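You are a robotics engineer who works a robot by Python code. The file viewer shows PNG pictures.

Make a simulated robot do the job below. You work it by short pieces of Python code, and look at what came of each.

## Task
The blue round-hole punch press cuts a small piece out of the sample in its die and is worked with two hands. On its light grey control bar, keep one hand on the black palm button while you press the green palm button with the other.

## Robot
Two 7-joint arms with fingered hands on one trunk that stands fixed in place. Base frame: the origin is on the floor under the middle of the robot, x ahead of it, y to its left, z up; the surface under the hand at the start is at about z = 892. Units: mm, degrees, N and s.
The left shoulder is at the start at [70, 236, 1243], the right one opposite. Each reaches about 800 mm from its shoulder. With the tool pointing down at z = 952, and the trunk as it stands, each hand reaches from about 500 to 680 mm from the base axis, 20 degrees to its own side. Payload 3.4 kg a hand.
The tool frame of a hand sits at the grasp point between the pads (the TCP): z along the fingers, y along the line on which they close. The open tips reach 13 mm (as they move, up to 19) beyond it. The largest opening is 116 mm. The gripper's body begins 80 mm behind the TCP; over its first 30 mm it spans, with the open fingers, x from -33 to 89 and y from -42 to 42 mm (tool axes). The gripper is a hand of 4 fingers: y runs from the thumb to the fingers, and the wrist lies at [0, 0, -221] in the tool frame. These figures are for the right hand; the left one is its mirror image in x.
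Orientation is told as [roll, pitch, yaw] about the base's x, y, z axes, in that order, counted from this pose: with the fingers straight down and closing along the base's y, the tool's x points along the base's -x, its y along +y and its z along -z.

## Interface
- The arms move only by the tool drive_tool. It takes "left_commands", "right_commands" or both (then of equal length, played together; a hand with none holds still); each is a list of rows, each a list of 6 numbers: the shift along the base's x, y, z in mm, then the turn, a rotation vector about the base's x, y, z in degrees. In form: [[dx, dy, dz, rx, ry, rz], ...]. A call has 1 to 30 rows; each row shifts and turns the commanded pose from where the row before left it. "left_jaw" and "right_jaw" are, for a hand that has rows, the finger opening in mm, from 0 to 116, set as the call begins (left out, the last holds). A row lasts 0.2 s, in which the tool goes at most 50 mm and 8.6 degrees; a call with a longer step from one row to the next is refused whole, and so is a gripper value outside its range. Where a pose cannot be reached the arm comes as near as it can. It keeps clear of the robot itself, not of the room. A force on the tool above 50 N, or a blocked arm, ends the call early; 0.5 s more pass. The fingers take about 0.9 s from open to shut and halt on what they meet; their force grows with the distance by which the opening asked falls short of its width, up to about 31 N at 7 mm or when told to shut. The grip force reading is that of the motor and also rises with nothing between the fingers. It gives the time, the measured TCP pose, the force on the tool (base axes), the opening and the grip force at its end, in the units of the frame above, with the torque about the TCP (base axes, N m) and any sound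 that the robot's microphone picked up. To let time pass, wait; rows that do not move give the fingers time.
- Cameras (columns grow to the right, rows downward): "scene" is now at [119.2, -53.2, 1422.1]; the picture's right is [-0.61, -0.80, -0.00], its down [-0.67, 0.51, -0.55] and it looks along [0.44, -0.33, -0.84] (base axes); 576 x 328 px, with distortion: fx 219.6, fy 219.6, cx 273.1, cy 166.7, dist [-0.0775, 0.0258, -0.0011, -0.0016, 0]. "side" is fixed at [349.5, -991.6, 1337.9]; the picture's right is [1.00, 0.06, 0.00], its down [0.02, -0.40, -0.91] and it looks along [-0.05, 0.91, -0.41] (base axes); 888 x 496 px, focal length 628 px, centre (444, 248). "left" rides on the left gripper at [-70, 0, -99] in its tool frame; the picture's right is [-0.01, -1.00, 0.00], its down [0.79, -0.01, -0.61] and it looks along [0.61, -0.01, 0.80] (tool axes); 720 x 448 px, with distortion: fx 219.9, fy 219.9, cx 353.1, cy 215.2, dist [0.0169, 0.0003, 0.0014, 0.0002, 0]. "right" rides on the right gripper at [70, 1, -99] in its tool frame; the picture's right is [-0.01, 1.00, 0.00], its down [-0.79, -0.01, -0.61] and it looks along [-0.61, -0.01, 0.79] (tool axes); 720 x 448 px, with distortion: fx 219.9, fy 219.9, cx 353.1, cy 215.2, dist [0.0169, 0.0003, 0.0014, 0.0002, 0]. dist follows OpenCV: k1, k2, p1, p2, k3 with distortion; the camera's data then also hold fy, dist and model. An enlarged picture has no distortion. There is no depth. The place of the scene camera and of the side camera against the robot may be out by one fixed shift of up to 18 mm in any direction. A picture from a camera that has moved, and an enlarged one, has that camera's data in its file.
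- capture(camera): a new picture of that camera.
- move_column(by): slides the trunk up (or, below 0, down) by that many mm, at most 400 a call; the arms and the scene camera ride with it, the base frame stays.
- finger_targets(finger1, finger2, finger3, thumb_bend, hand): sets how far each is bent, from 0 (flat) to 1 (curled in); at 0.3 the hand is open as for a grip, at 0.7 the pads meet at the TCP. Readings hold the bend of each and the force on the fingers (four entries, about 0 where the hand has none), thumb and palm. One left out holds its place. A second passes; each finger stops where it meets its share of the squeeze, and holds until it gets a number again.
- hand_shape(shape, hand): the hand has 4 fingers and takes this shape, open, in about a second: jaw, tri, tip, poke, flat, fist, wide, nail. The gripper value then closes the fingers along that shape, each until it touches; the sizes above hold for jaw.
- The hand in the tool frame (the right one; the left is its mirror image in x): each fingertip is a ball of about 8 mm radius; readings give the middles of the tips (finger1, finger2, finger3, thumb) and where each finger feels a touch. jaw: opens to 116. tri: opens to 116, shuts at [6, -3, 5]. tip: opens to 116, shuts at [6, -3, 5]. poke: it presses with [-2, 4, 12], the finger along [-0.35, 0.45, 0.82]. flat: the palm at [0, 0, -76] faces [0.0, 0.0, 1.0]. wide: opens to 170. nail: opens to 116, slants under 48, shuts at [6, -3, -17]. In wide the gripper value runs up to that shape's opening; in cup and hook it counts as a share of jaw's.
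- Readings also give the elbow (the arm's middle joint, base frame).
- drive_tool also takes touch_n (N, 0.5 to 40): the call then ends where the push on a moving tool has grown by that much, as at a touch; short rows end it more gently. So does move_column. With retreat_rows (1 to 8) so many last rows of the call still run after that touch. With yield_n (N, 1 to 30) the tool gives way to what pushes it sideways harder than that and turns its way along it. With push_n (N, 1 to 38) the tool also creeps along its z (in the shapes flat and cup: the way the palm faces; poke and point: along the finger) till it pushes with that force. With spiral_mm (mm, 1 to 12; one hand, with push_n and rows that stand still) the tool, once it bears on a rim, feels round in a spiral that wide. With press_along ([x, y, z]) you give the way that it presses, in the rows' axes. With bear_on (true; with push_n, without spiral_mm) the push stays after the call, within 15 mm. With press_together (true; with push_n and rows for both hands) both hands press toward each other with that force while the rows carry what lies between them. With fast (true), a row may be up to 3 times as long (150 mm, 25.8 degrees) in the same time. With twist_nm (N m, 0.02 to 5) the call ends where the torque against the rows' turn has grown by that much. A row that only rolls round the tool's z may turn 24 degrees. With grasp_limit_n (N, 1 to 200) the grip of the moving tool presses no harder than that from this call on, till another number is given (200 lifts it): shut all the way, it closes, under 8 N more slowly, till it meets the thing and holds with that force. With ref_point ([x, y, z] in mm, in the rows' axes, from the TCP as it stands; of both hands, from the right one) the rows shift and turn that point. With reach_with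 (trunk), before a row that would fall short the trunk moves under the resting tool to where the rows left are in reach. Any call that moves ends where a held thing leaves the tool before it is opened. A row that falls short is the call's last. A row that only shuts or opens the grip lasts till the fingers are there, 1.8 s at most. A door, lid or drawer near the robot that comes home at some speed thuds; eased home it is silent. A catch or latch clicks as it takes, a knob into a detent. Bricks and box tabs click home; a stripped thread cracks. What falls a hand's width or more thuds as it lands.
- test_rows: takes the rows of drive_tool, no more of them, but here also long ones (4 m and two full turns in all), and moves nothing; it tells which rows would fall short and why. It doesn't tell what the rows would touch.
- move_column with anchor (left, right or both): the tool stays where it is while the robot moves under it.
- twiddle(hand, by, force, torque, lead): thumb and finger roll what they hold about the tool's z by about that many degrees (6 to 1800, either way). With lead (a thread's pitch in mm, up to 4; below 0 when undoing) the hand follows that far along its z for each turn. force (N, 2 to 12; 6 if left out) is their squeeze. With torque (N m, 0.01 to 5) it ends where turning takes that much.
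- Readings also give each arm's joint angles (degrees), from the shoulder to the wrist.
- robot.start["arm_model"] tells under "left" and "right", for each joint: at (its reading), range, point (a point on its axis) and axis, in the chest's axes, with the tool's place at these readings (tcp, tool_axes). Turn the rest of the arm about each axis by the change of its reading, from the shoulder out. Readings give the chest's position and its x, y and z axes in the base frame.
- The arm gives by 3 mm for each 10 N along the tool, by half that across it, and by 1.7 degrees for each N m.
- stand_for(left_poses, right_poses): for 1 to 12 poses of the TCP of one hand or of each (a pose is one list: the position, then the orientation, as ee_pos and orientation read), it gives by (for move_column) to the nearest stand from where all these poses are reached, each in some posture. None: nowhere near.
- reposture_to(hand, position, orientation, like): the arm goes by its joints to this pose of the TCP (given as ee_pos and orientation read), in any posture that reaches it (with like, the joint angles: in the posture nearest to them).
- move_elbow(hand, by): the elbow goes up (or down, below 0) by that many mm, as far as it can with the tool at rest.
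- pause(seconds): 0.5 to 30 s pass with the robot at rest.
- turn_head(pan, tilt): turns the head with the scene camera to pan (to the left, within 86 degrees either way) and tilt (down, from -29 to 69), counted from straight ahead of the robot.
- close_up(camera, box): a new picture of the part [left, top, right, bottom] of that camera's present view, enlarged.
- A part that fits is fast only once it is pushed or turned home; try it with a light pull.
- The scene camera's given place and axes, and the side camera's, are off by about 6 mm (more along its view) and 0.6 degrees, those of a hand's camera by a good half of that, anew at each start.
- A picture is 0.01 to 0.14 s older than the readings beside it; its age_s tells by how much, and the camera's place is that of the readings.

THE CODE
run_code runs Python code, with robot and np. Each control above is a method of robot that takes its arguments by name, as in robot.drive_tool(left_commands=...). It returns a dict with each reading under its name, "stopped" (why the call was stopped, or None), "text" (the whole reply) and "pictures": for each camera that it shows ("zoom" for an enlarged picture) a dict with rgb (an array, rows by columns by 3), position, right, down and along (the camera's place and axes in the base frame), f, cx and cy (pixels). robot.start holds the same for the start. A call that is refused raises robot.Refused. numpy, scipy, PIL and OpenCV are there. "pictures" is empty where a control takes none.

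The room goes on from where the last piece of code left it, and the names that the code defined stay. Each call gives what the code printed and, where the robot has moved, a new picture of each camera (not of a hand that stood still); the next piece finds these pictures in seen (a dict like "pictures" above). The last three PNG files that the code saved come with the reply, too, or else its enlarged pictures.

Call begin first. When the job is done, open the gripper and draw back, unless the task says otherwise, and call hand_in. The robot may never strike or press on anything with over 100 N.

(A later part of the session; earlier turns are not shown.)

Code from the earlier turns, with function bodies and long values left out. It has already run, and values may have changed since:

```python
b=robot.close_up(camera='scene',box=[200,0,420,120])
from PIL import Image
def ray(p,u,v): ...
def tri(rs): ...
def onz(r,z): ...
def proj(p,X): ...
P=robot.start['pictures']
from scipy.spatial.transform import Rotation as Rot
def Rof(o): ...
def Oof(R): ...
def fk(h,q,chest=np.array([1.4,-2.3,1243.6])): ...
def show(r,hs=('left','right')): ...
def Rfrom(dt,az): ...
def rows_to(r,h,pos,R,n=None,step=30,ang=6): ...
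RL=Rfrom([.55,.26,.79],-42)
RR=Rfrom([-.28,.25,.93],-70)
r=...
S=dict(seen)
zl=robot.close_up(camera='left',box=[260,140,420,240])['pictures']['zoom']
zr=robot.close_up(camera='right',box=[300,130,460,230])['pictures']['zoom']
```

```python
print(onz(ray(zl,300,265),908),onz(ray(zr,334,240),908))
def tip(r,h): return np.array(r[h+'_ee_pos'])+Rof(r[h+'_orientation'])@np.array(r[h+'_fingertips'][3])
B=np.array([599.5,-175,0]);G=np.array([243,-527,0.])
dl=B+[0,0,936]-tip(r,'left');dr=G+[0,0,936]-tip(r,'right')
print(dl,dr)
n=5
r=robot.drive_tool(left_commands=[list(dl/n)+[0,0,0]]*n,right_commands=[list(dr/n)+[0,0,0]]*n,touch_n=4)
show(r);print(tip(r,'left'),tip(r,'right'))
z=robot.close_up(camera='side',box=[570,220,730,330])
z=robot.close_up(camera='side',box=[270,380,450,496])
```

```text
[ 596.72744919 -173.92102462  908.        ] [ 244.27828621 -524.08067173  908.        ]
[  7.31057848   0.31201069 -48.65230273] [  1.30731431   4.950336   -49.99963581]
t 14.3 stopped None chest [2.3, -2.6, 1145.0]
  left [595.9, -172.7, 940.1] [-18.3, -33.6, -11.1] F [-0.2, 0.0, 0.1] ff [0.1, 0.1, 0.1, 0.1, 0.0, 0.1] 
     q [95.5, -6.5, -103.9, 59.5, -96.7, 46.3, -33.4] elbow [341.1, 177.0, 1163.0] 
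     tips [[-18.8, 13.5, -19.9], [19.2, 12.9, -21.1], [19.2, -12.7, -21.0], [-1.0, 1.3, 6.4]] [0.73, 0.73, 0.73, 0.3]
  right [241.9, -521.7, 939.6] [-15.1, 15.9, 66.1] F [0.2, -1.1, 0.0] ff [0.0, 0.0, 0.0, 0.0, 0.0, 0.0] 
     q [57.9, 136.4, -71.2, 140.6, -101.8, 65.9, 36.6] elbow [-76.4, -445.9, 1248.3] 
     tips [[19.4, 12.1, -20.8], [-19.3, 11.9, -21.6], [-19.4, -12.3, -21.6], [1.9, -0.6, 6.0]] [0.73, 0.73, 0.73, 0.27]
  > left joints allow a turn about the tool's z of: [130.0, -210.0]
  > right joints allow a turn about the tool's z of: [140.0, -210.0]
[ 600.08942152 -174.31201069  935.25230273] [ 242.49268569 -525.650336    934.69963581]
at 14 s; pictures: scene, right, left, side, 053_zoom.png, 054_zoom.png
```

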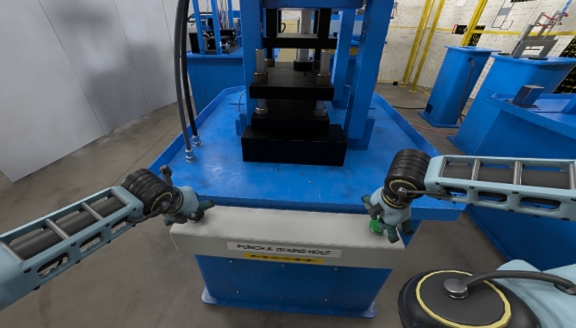

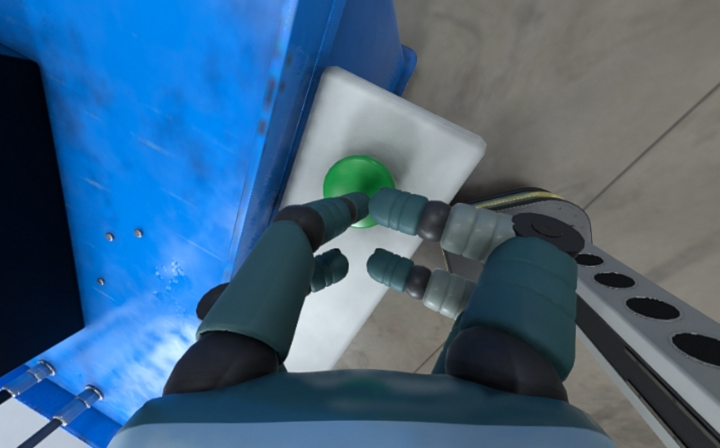

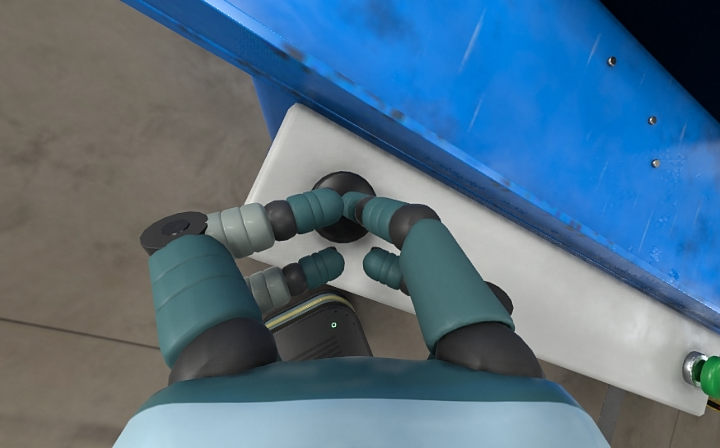

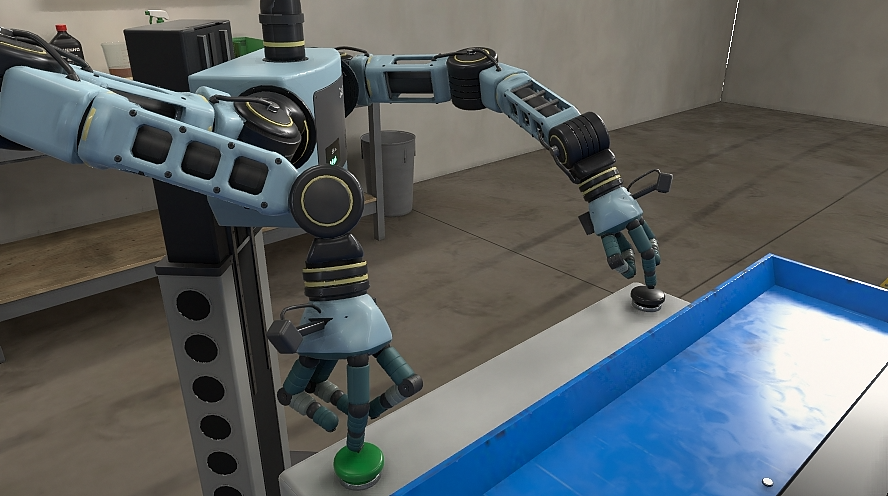

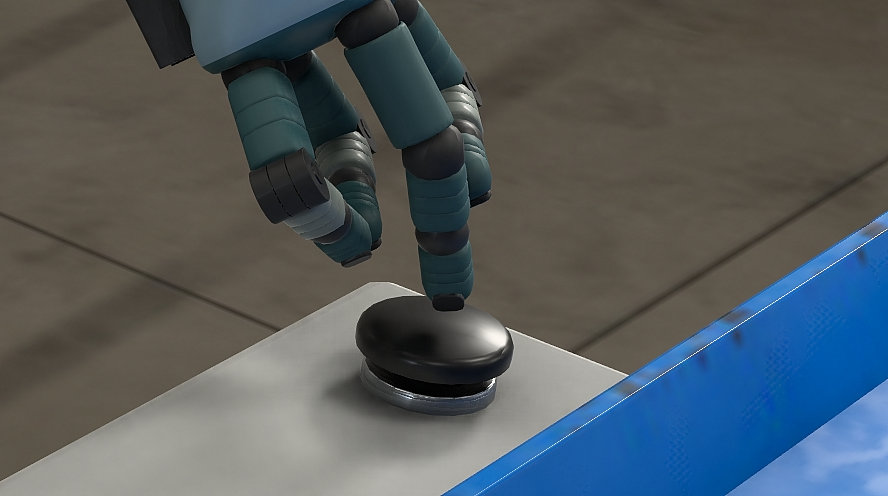

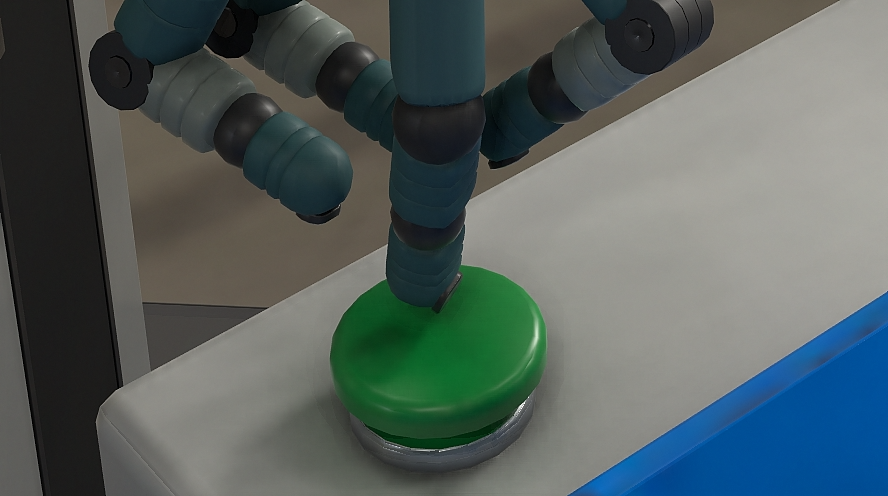

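```python
r=robot.drive_tool(left_commands=[[-3.5,0,-3,0,0,0]],right_commands=[[1.5,0,-3,0,0,0]])
r=robot.drive_tool(left_commands=[[0,0,-1,0,0,0]]*20,touch_n=2)
show(r);print(tip(r,'left'),tip(r,'right'))
z=robot.close_up(camera='side',box=[570,220,730,330])
```

```text
t 16.5 stopped stopped in row 6 (left hand): the force on the tool changed by as much as was asked; the commanded pose now lies on the row's line, as far along as the tool got chest [2.3, -2.5, 1145.0]
  left [593.3, -174.7, 936.3] [-18.3, -33.6, -11.1] F [0.3, -0.1, 1.4] ff [0.0, 0.0, 0.0, 0.0, 1.1, 0.0] 
     q [95.2, -6.4, -104.4, 60.2, -97.5, 45.9, -32.3] elbow [339.9, 174.0, 1162.6] 
     tips [[-18.8, 13.5, -19.9], [19.2, 12.9, -21.1], [19.2, -12.7, -21.0], [-1.0, 0.6, 5.6]] [0.73, 0.73, 0.73, 0.27]
  right [242.9, -521.5, 937.0] [-15.0, 15.9, 66.1] F [0.3, -0.1, -0.1] ff [0.1, 0.1, 0.0, 0.0, 0.0, 0.0] 
     q [57.6, 135.8, -71.5, 140.3, -102.5, 65.7, 37.2] elbow [-75.4, -442.5, 1245.5] 
     tips [[19.4, 12.1, -20.8], [-19.3, 11.9, -21.6], [-19.4, -12.3, -21.6], [1.9, -0.6, 6.0]] [0.73, 0.73, 0.73, 0.27]
  > left joints allow a turn about the tool's z of: [140.0, -210.0]
  > stopped in row 6 (left hand): the force on the tool changed by as much as was asked; the commanded pose now lies on the row's line, as far along as the tool got
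[ 596.87801498 -176.61334249  932.26801174] [ 243.48327459 -525.44728341  932.09604808]
at 16 s; pictures: scene, left, side, 058_zoom.png
```

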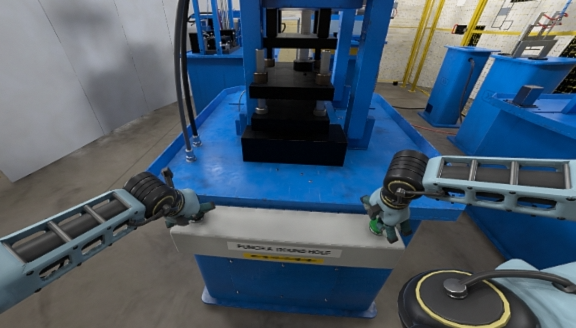

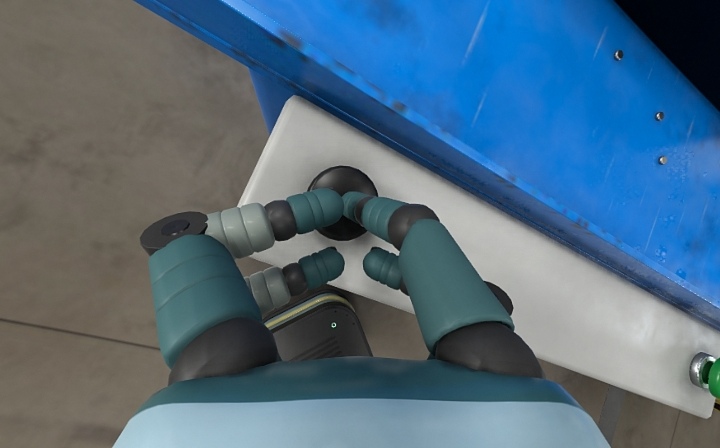

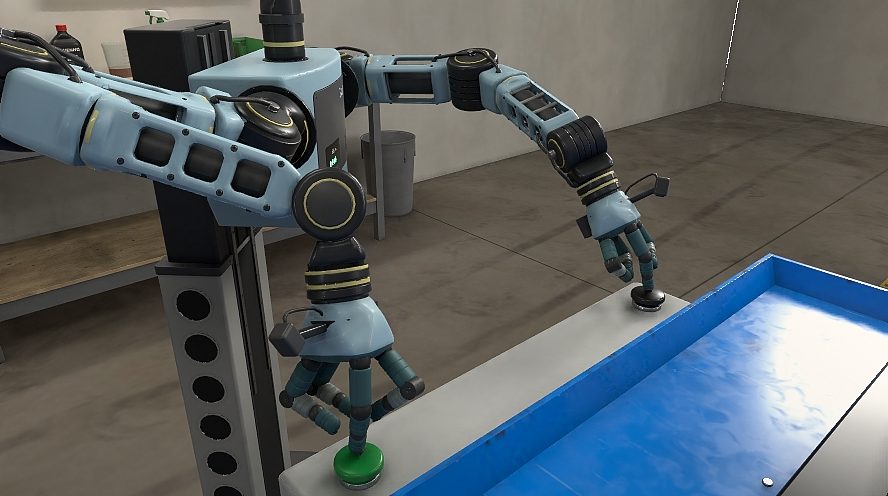

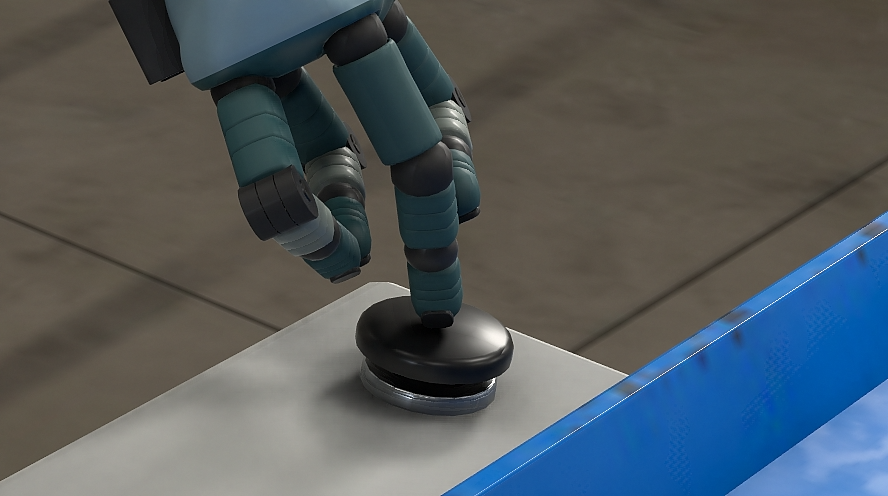

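```python
ims=[]
for i in range(7):
    r=robot.drive_tool(left_commands=[[0,0,-1,0,0,0]]*2+[[0]*6]*2)
    print(i,r['left_ee_pos'],r['left_wrist_force'],r['left_fingertips'][3],np.round(tip(r,'left'),1),r['left_finger forces'],r['stopped'],[l for l in r['text'].split('\n') if 'sound' in l.lower() or 'hear' in l.lower()])
    if r['left_wrist_force'][2]>14: break
show(r)
z=robot.close_up(camera='side',box=[570,220,730,330])
```

```text
0 [593.0, -173.5, 935.1] [0.1, -1.4, 3.6] [-1.0, 0.6, 5.6] [ 596.6 -175.4  931.1] [0.0, 0.0, 0.1, 0.1, 2.6, 0.0] None []
1 [593.0, -174.1, 935.1] [-1.9, -0.5, 4.2] [-1.0, 0.6, 5.6] [ 596.6 -176.   931.1] [0.1, 0.1, 0.1, 0.0, 3.7, 0.0] None ['heard: click']
2 [592.5, -173.5, 932.0] [-0.6, -0.4, 4.7] [-1.0, 0.6, 5.6] [ 596.1 -175.4  928. ] [0.0, 0.0, 0.1, 0.0, 4.6, 0.0] None []
3 [592.5, -173.5, 931.9] [-1.3, -0.6, 8.6] [-1.0, 0.6, 5.6] [ 596.1 -175.4  927.9] [0.0, 0.0, 0.1, 0.0, 8.8, 0.0] None []
4 [592.4, -173.4, 931.9] [-0.1, 0.5, 13.1] [-1.3, 0.2, 6.0] [ 596.3 -175.9  927.8] [0.0, 0.1, 0.0, 0.0, 13.7, 0.0] None []
5 [592.4, -173.6, 931.7] [0.1, -0.7, 15.9] [-1.6, -0.8, 7.0] [ 596.6 -177.5  927.3] [0.0, 0.0, 0.0, 0.0, 16.2, 0.0] None []
t 22.8 stopped None chest [-0.9, -1.6, 1143.5]
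  left [592.4, -173.6, 931.7] [-18.7, -34.0, -11.0] F [0.1, -0.7, 15.9] ff [0.0, 0.0, 0.0, 0.0, 16.2, 0.0] 
     q [94.5, -6.4, -104.8, 60.2, -98.2, 44.8, -31.8] elbow [337.0, 176.8, 1155.9] 
     tips [[-18.8, 13.5, -19.9], [19.2, 12.9, -21.1], [19.2, -12.7, -21.0], [-1.6, -0.8, 7.0]] [0.73, 0.73, 0.73, 0.3]
  right [242.3, -522.3, 938.0] [-15.2, 15.9, 66.1] F [-0.8, -0.2, -0.4] ff [0.1, 0.0, 0.0, 0.0, 0.1, 0.1] 
     q [57.5, 135.6, -71.5, 140.2, -102.5, 65.7, 37.2] elbow [-73.5, -448.3, 1244.6] 
     tips [[19.4, 12.1, -20.8], [-19.3, 11.9, -21.6], [-19.4, -12.3, -21.6], [1.9, -0.6, 6.0]] [0.73, 0.73, 0.73, 0.27]
  > left joints allow a turn about the tool's z of: [140.0, -210.0]
at 23 s; pictures: scene, left, side, 066_zoom.png
```

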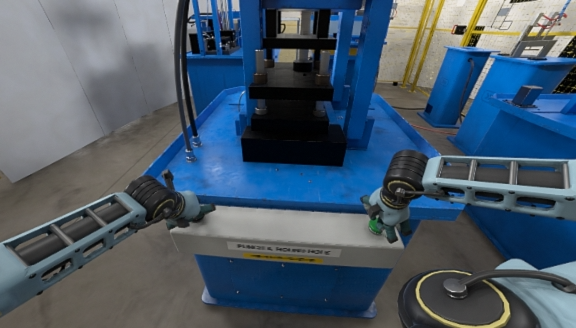

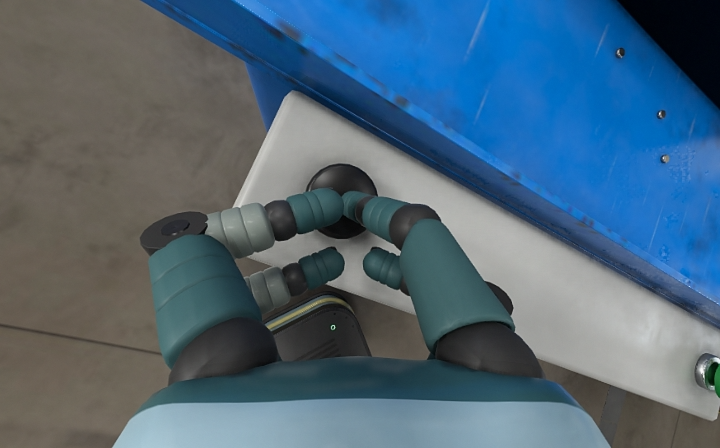

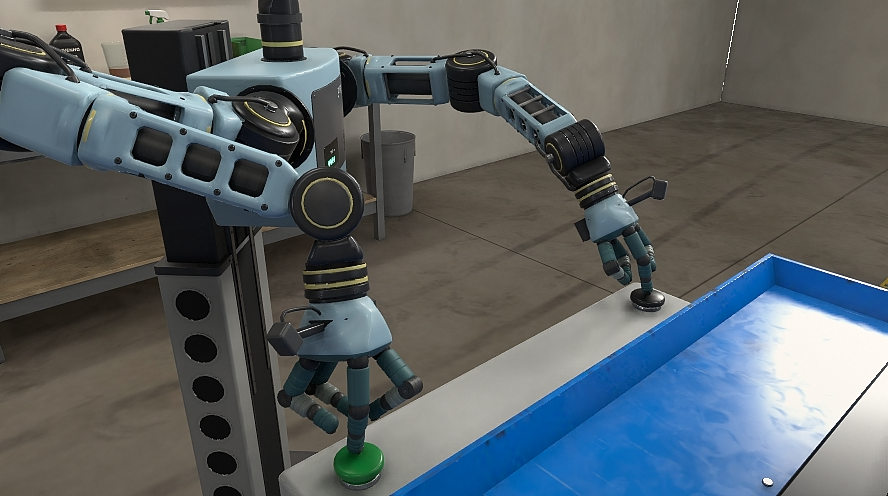

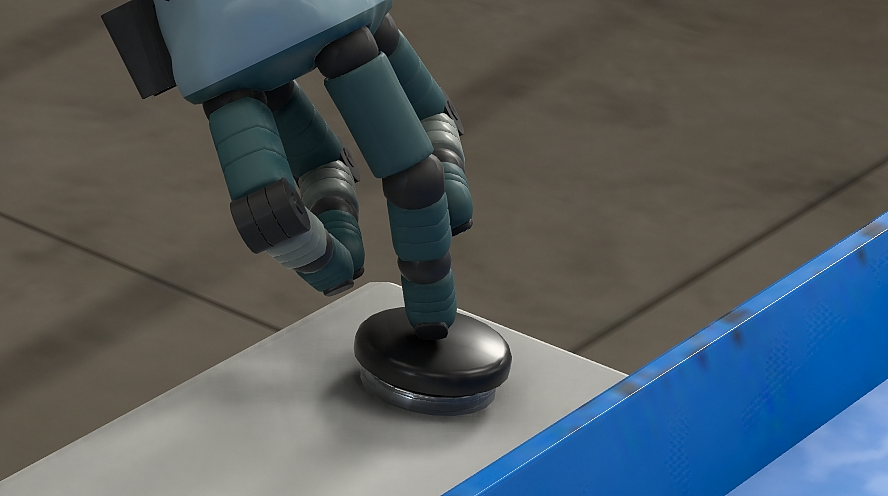

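```python
def snd(r): return [l for l in r['text'].split('\n') if 'heard' in l.lower()]
box=[225,20,365,180]
frames=[robot.close_up(camera='scene',box=box)['pictures']['zoom']['rgb']]
r=robot.drive_tool(right_commands=[[0,0,-2,0,0,0]]*12,touch_n=8)
print(r['time_s'],r['right_ee_pos'],r['right_wrist_force'],r['left_wrist_force'],r['stopped'],snd(r))
for i in range(5):
    frames.append(robot.close_up(camera='scene',box=box)['pictures']['zoom']['rgb'])
    r=robot.pause(seconds=0.5)
    print(r['time_s'],r['right_ee_pos'],r['right_wrist_force'],r['left_wrist_force'],r['stopped'],snd(r))
show(r)
print(frames[0].shape)
Image.fromarray(np.vstack([np.hstack(frames[:3]),np.hstack(frames[3:6])])).save('seq.png')
Image.fromarray(robot.close_up(camera='side',box=[270,380,450,496])['pictures']['zoom']['rgb']).save('g.png')
```

```text
24.6 [243.1, -522.6, 933.1] [-0.4, -1.4, 5.0] [-0.7, -0.3, 4.3] stopped in row 6 (right hand): the force on the tool changed by as much as was asked; the commanded pose now lies on the row's line, as far along as the tool got ['heard: click']
25.1 [243.0, -522.6, 933.1] [-0.8, 0.6, 4.7] [-2.0, -0.7, 3.7] None []
25.6 [242.6, -522.4, 933.1] [-1.0, 0.8, 4.7] [-1.2, -0.2, 4.1] None []
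26.1 [243.4, -522.4, 933.5] [-1.3, 0.2, 4.2] [0.3, -0.5, 4.0] None []
26.6 [243.4, -522.5, 933.4] [-1.2, 0.6, 4.4] [-1.2, 0.8, 4.4] None []
27.1 [243.4, -522.5, 933.4] [-1.1, 1.3, 4.0] [-1.4, 0.4, 3.8] None []
t 27.1 stopped None chest [0.9, -0.8, 1142.5]
  left [592.6, -173.4, 934.2] [-18.7, -34.0, -10.8] F [-1.4, 0.4, 3.8] ff [0.1, 0.0, 0.0, 0.1, 3.8, 0.1] 
     q [94.7, -6.2, -104.7, 60.4, -98.3, 44.8, -31.7] elbow [338.7, 177.9, 1156.8] 
     tips [[-18.8, 13.5, -19.9], [19.2, 12.9, -21.1], [19.2, -12.7, -21.0], [-2.1, 0.1, 5.2]] [0.73, 0.73, 0.73, 0.7]
  right [243.4, -522.5, 933.4] [-15.4, 16.1, 65.9] F [-1.1, 1.3, 4.0] ff [0.1, 0.0, 0.1, 0.1, 4.0, 0.0] 
     q [57.0, 135.4, -72.4, 140.4, -103.9, 64.7, 38.2] elbow [-71.5, -446.2, 1246.8] 
     tips [[19.4, 12.1, -20.8], [-19.3, 11.9, -21.6], [-19.4, -12.3, -21.6], [1.1, 0.1, 5.9]] [0.73, 0.73, 0.73, 0.3]
(326, 576, 3)
at 27 s; pictures: scene, right, side, seq.png, g.png
```

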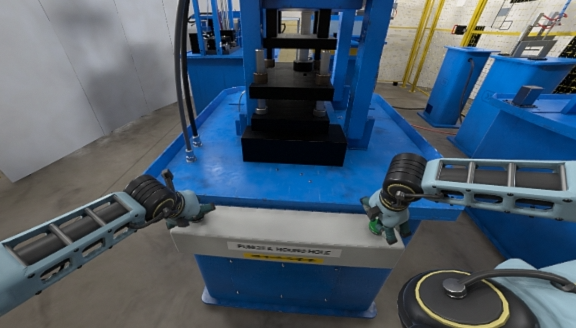

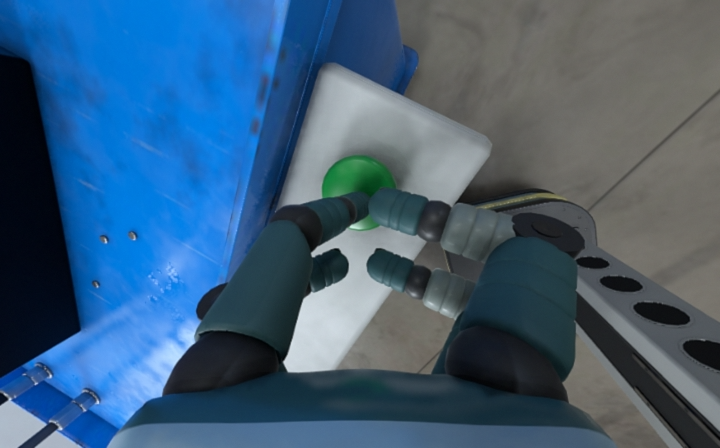

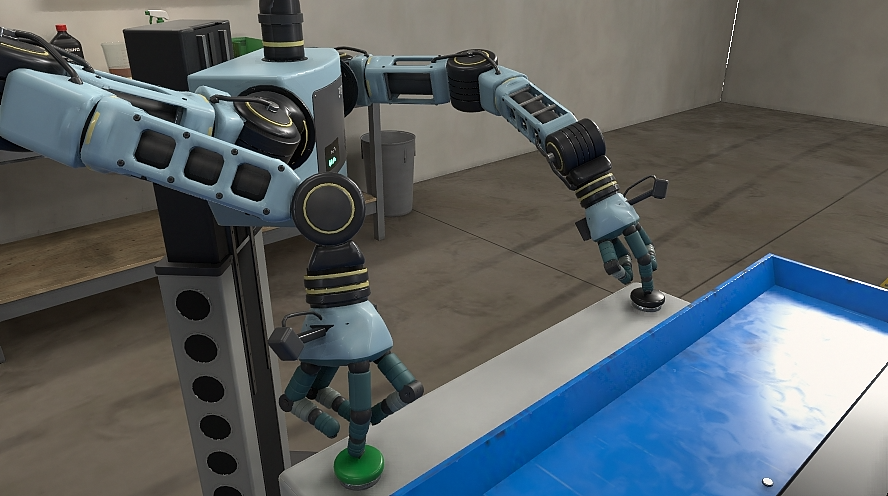

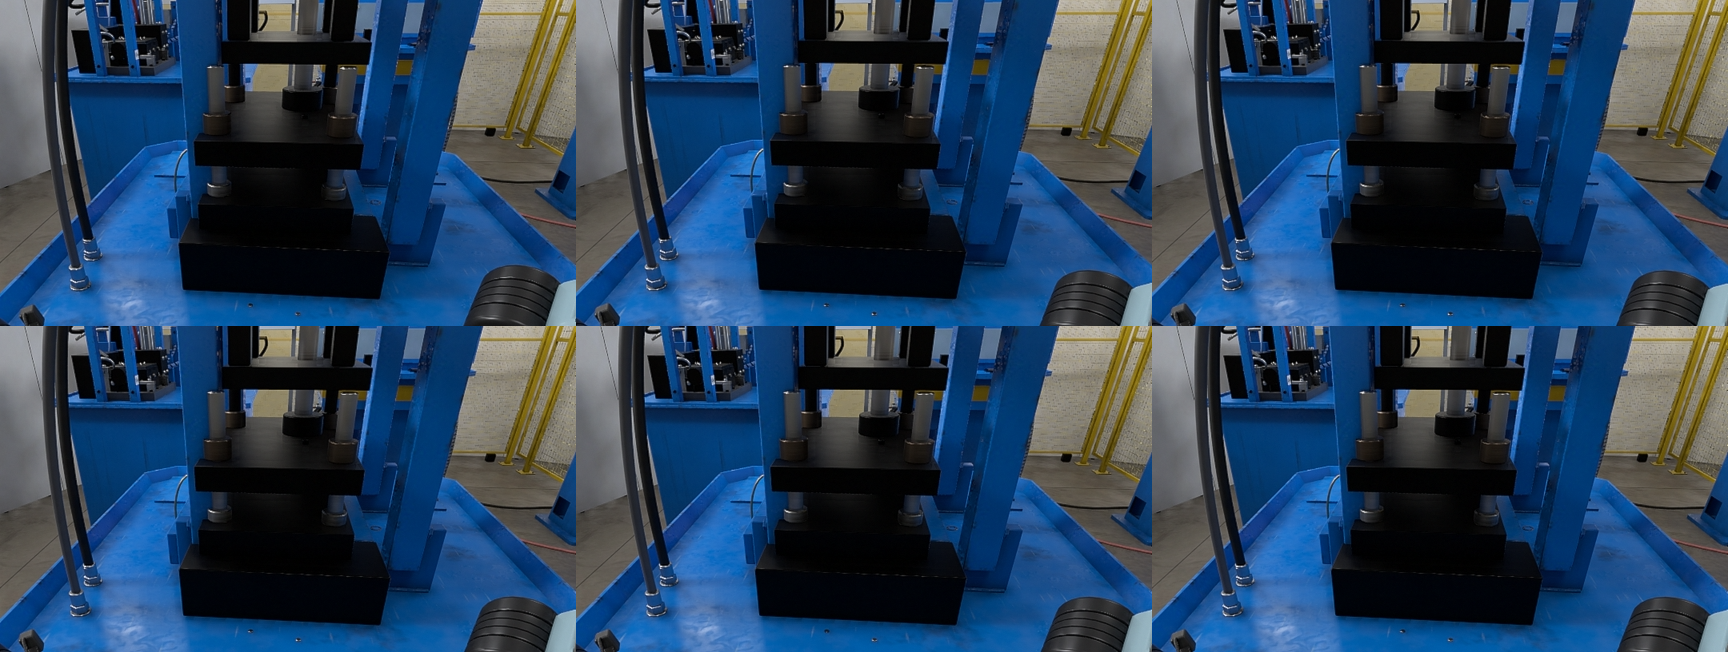

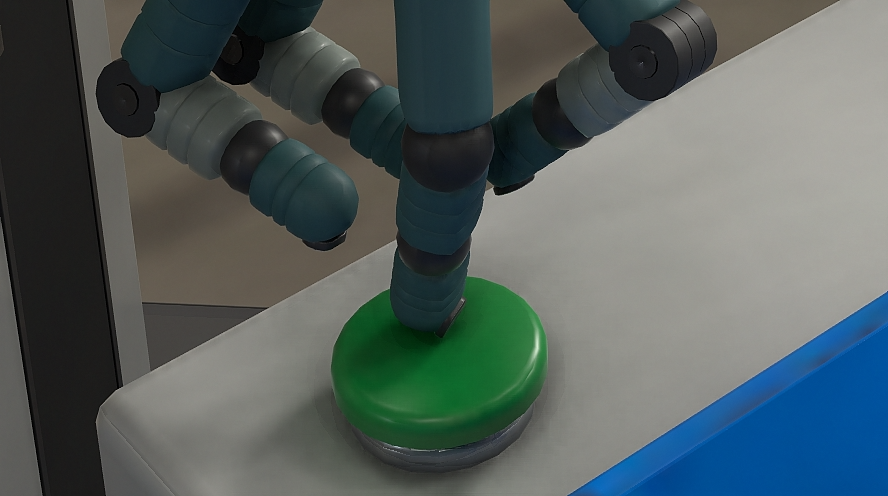

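```python
def gr(): return robot.close_up(camera='scene',box=box)['pictures']['zoom']['rgb']
def ln(r): print(r['time_s'],'L',r['left_ee_pos'],r['left_wrist_force'],'R',r['right_ee_pos'],r['right_wrist_force'],r['stopped'],snd(r))
frames=[gr()]
r=robot.drive_tool(left_commands=[[0,0,-2,0,0,0]]*3,right_commands=[[0,0,-1.7,0,0,0]]*3);ln(r)
for i in range(5):
    frames.append(gr())
    r=robot.pause(seconds=0.6);ln(r)
Image.fromarray(np.vstack([np.hstack(frames[:3]),np.hstack(frames[3:6])])).save('seq.png')
Image.fromarray(np.hstack([robot.close_up(camera='side',box=b)['pictures']['zoom']['rgb'] for b in ([570,220,730,330],[270,380,450,496])])).save('g.png')
```

```text
28.4 L [593.4, -173.1, 932.7] [-0.5, -0.9, 14.4] R [241.7, -522.4, 932.1] [-0.8, 0.4, 13.5] None []
29.0 L [593.5, -173.2, 932.6] [0.7, -1.6, 13.6] R [242.0, -522.6, 932.3] [0.2, -0.1, 13.4] None []
29.6 L [593.7, -173.3, 933.0] [1.4, -1.3, 14.5] R [242.2, -522.8, 932.5] [0.9, -0.7, 14.0] None []
30.2 L [593.8, -173.4, 933.0] [0.4, -0.3, 15.1] R [242.4, -522.0, 932.6] [1.4, 0.5, 12.7] None []
30.8 L [593.7, -173.5, 932.5] [-0.1, -1.2, 12.0] R [242.4, -522.2, 932.9] [0.4, -0.2, 14.5] None []
31.4 L [593.8, -173.1, 932.5] [0.5, -0.5, 13.3] R [242.7, -522.2, 932.7] [1.0, -1.1, 13.3] None []
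at 31 s; pictures: scene, side, seq.png, g.png
```

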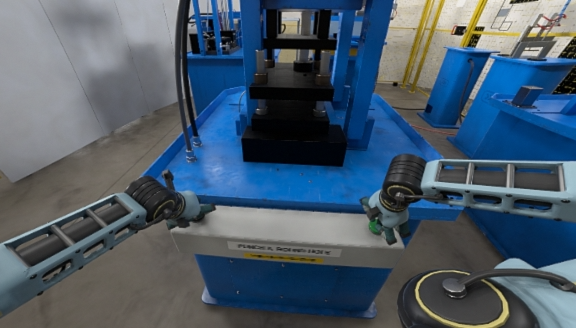

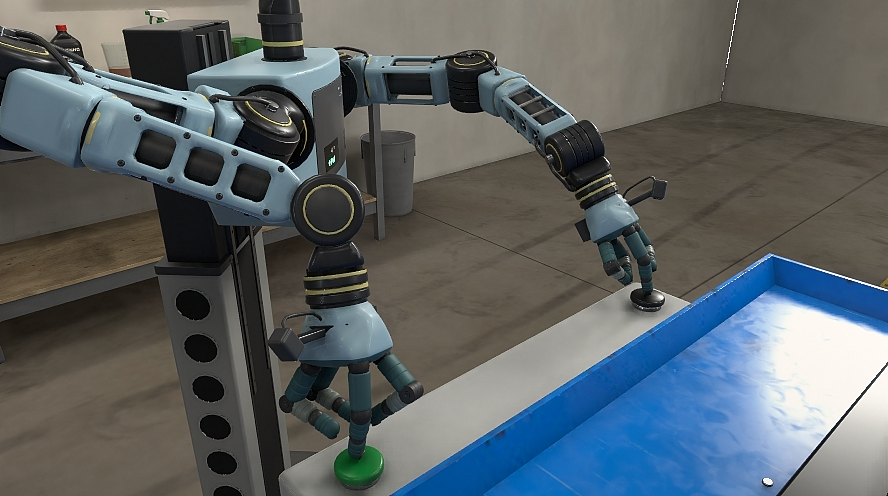

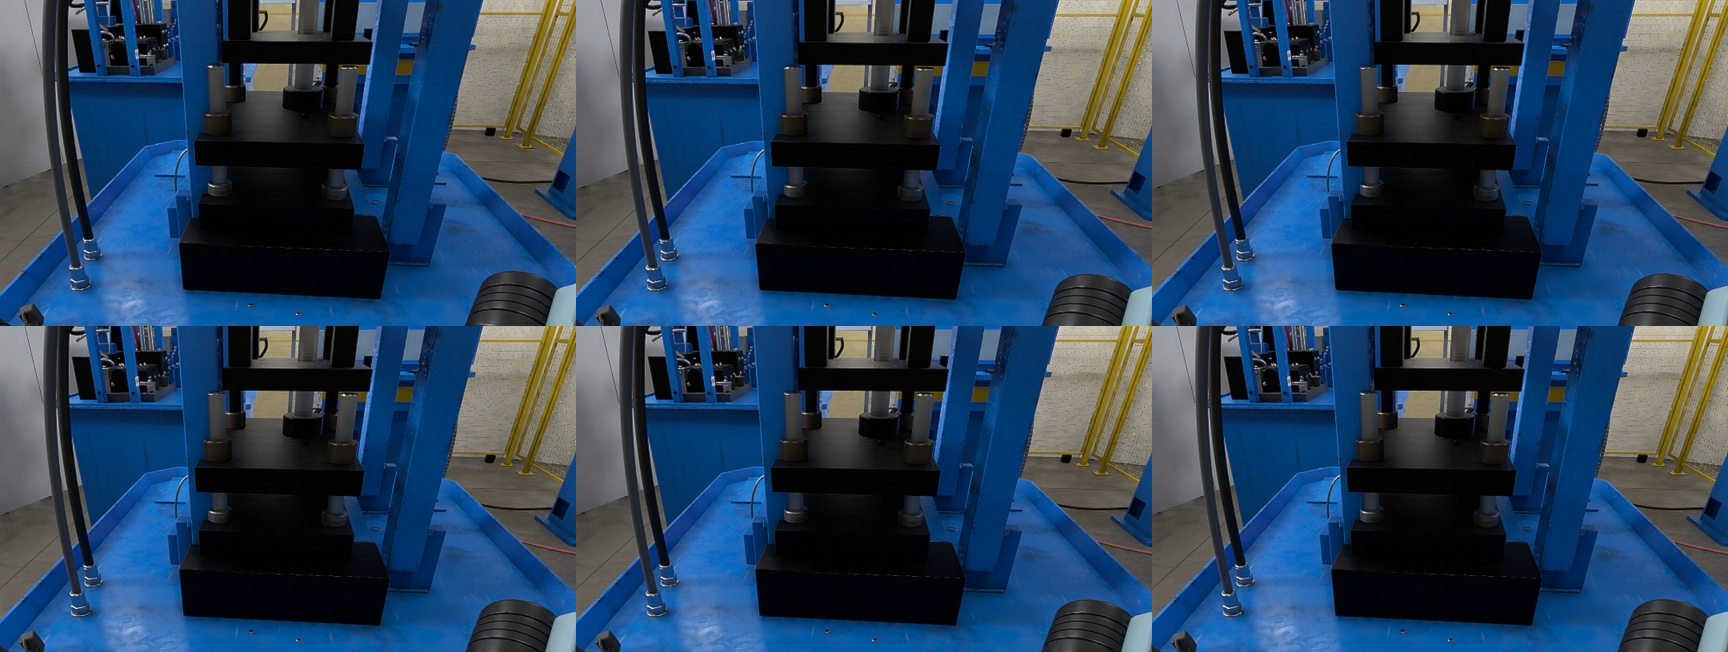

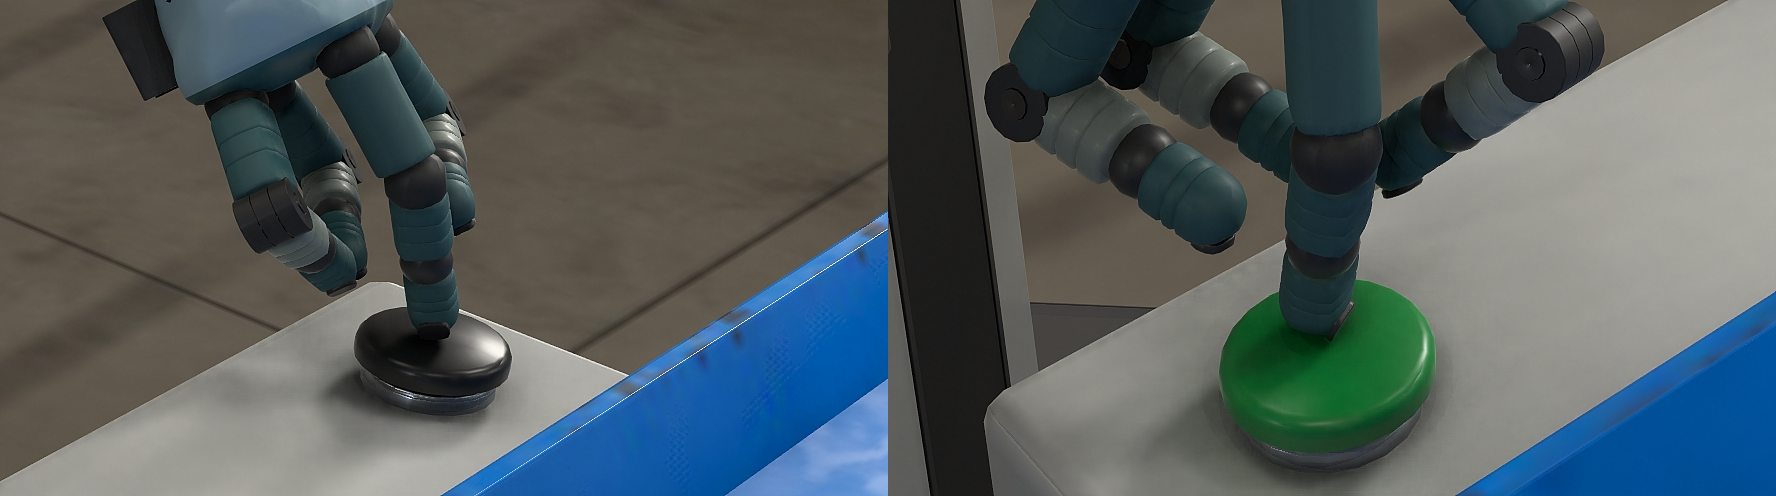

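```python
r=robot.pause(seconds=3);ln(r)
import glob
print(sorted(glob.glob('*.png'))[-60:])
a=Image.open('048_zoom.png').convert('RGB')
b=Image.fromarray(robot.close_up(camera='scene',box=[215,60,375,190])['pictures']['zoom']['rgb'])
def br(x,g=0.5): return (255*(np.asarray(x)/255.)**g).astype(np.uint8)
Image.fromarray(np.hstack([br(a),br(b)])).resize((1728,489)).save('cmp.png')
c=robot.close_up(camera='scene',box=[245,50,345,130])['pictures']['zoom']['rgb']
Image.fromarray(br(c)).resize((1152,652)).save('die.png')
```

```text
34.4 L [593.7, -173.6, 932.7] [1.1, -2.0, 14.9] R [242.3, -522.1, 932.9] [1.0, -0.3, 14.6] None []
['g.png', 'seq.png']
Traceback (most recent call last):
  File "code14", line 5, in <module>
    a=Image.open('048_zoom.png').convert('RGB')
      ~~~~~~~~~~^^^^^^^^^^^^^^^^
FileNotFoundError: [Errno 2] No such file or directory: '048_zoom.png'
at 34 s; pictures: scene, side
```

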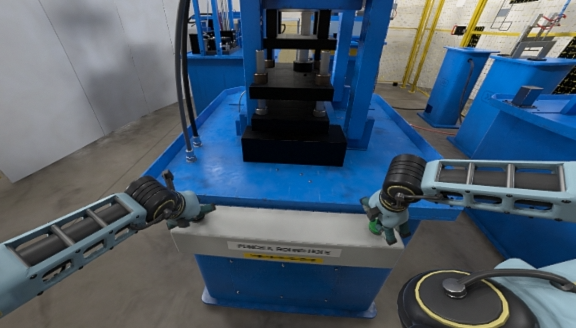

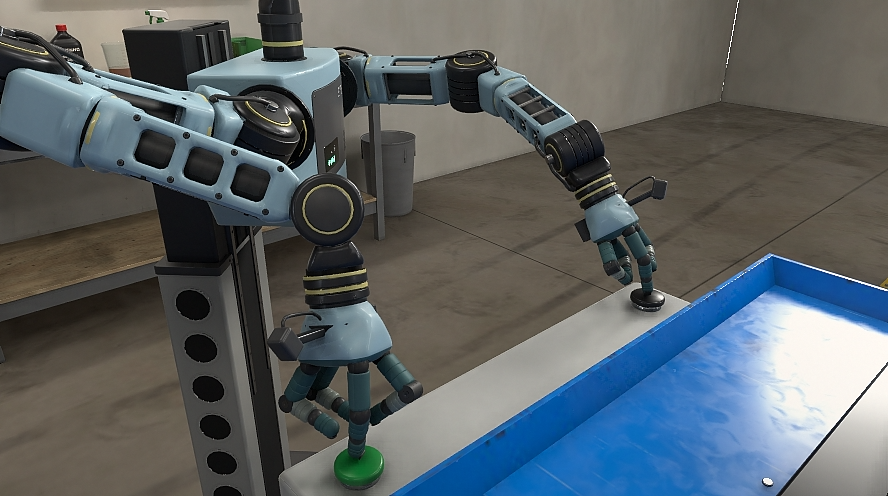

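```python
def br(x,g=0.5): return (255*(np.asarray(x)/255.)**g).astype(np.uint8)
a=S['scene']['rgb'][0:200,190:420];b=seen['scene']['rgb'][0:200,190:420]
Image.fromarray(np.hstack([br(a),br(b)])).resize((1840,800),Image.BICUBIC).save('cmp.png')
c=robot.close_up(camera='scene',box=[245,50,345,130])['pictures']['zoom']['rgb']
Image.fromarray(br(c)).resize((1152,652)).save('die.png')
```

```text
at 34 s; pictures: cmp.png, die.png
```

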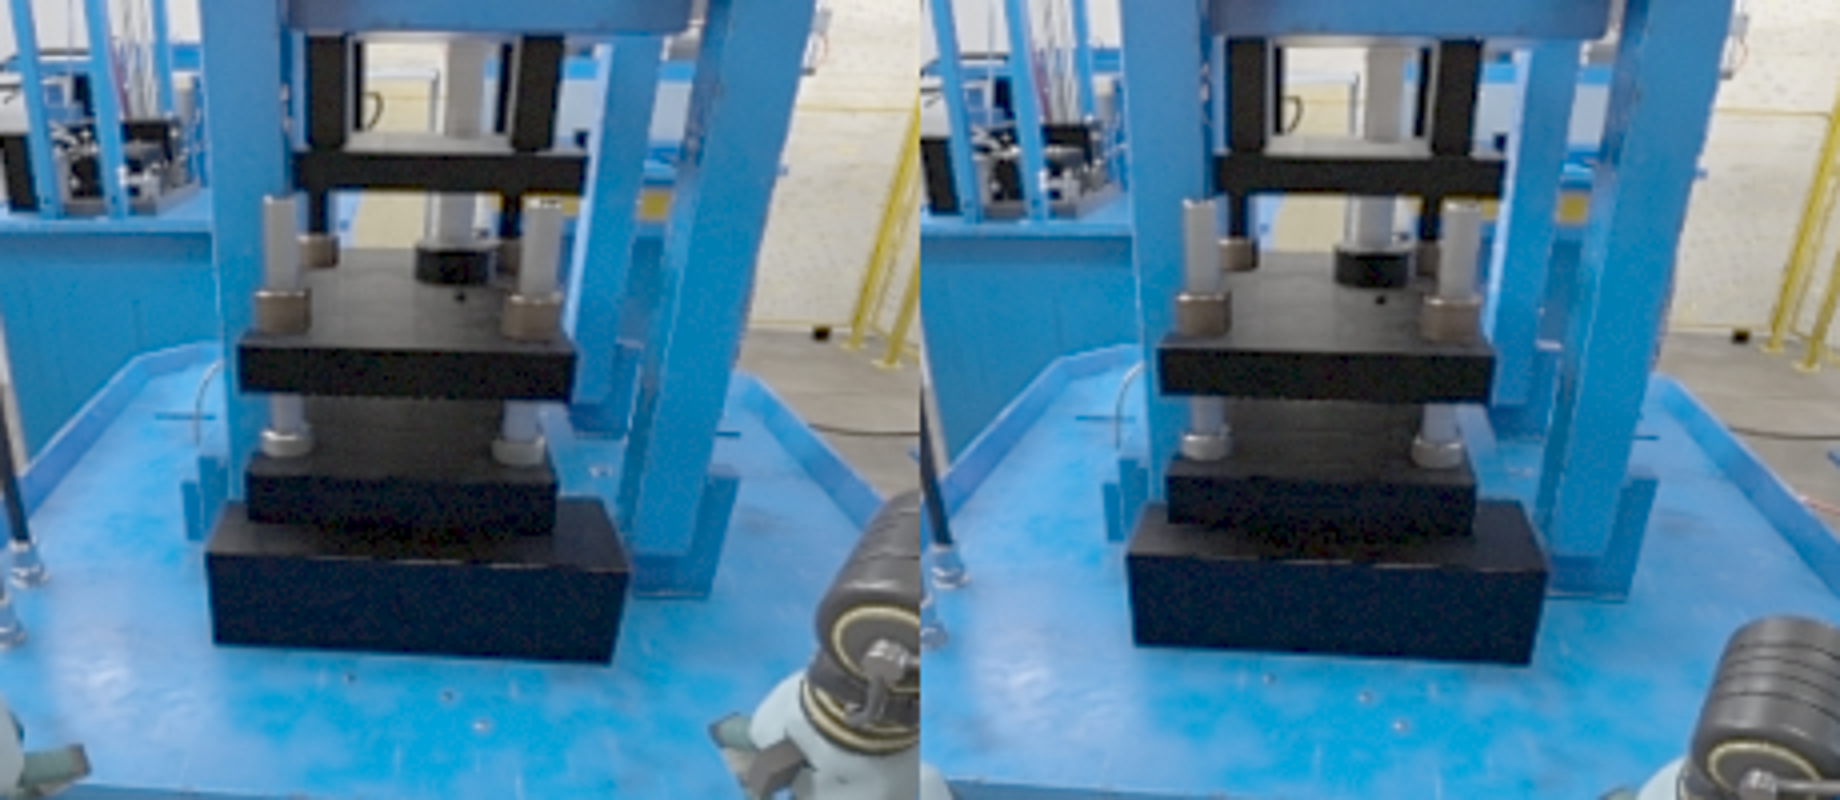

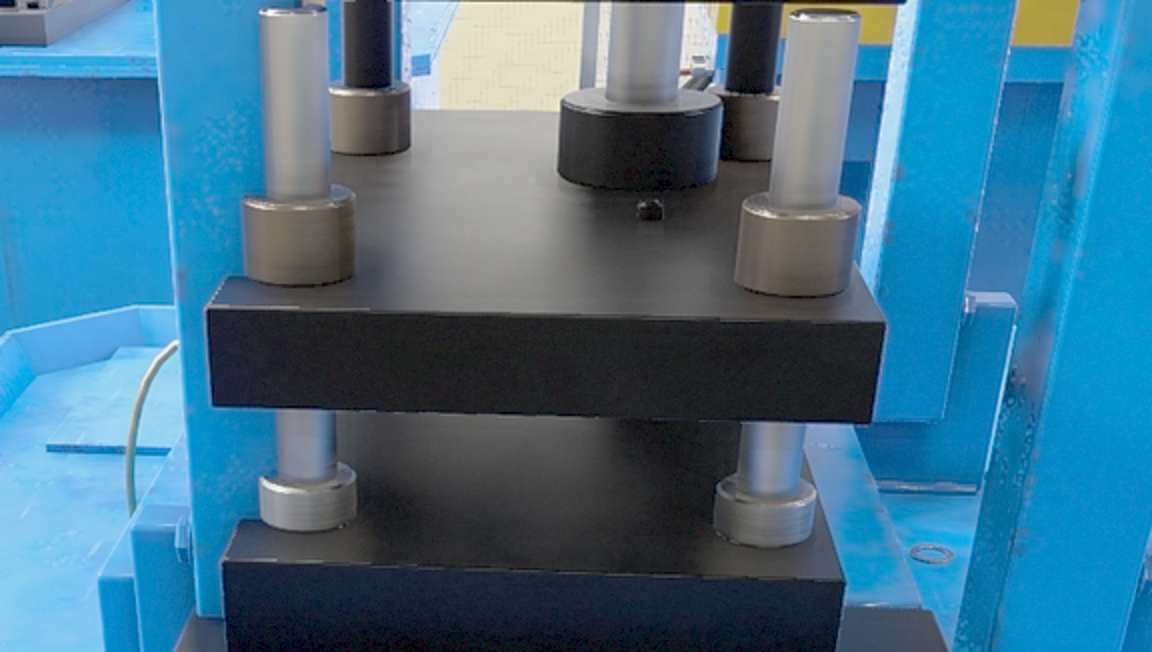

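```python
frames=[gr()]
r=robot.drive_tool(right_commands=[[0,0,7,0,0,0]]*3);ln(r);frames.append(gr())
r=robot.drive_tool(left_commands=[[0,0,7,0,0,0]]*3);ln(r);frames.append(gr())
Image.fromarray(np.hstack(frames[:3])).save('seq.png')
rowsL=[[-4,4,25,0,0,0]]*8;rowsR=[[0,0,25,0,0,0]]*8
print(robot.test_rows(left_commands=rowsL,right_commands=rowsR)['text'])
show(r)
```

```text
36.3 L [592.8, -173.7, 931.5] [0.5, -0.1, 15.7] R [243.4, -520.8, 947.3] [0.5, -0.5, 1.0] None []
37.4 L [593.1, -174.2, 945.8] [0.5, -0.4, 0.8] R [244.7, -521.7, 948.0] [0.2, 1.2, 0.4] None []
every row is in reach
left fingertips at the last pose, as now bent (base frame): [[573.0, -125.0, 1169.0], [542.0, -119.0, 1148.0], [532.0, -142.0, 1155.0], [566.0, -145.0, 1141.0]]
right fingertips at the last pose, as now bent (base frame): [[222.0, -527.0, 1170.0], [237.0, -494.0, 1159.0], [259.0, -502.0, 1165.0], [243.0, -524.0, 1142.0]]
t 37.4 stopped None chest [1.3, -2.6, 1143.9]
  left [593.1, -174.2, 945.8] [-18.6, -34.0, -10.7] F [0.5, -0.4, 0.8] ff [0.0, 0.1, 0.0, 0.0, 0.0, 0.0] 
     q [96.0, -5.9, -103.8, 61.1, -97.6, 46.1, -31.9] elbow [336.7, 178.1, 1163.9] 
     tips [[-18.8, 13.5, -19.9], [19.2, 12.9, -21.1], [19.2, -12.7, -21.0], [-1.4, -0.2, 6.8]] [0.73, 0.73, 0.73, 0.3]
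  right [244.7, -521.7, 948.0] [-15.1, 16.0, 66.1] F [0.2, 1.2, 0.4] ff [0.0, 0.0, 0.1, 0.1, 0.0, 0.1] 
     q [57.6, 136.3, -69.4, 140.1, -100.4, 66.7, 36.3] elbow [-75.3, -447.1, 1248.3] 
     tips [[19.4, 12.1, -20.8], [-19.3, 11.9, -21.6], [-19.4, -12.3, -21.6], [1.3, 1.2, 6.2]] [0.73, 0.73, 0.73, 0.25]
  > left joints allow a turn about the tool's z of: [140.0, -210.0]
at 37 s; pictures: scene, right, left, side, seq.png
```

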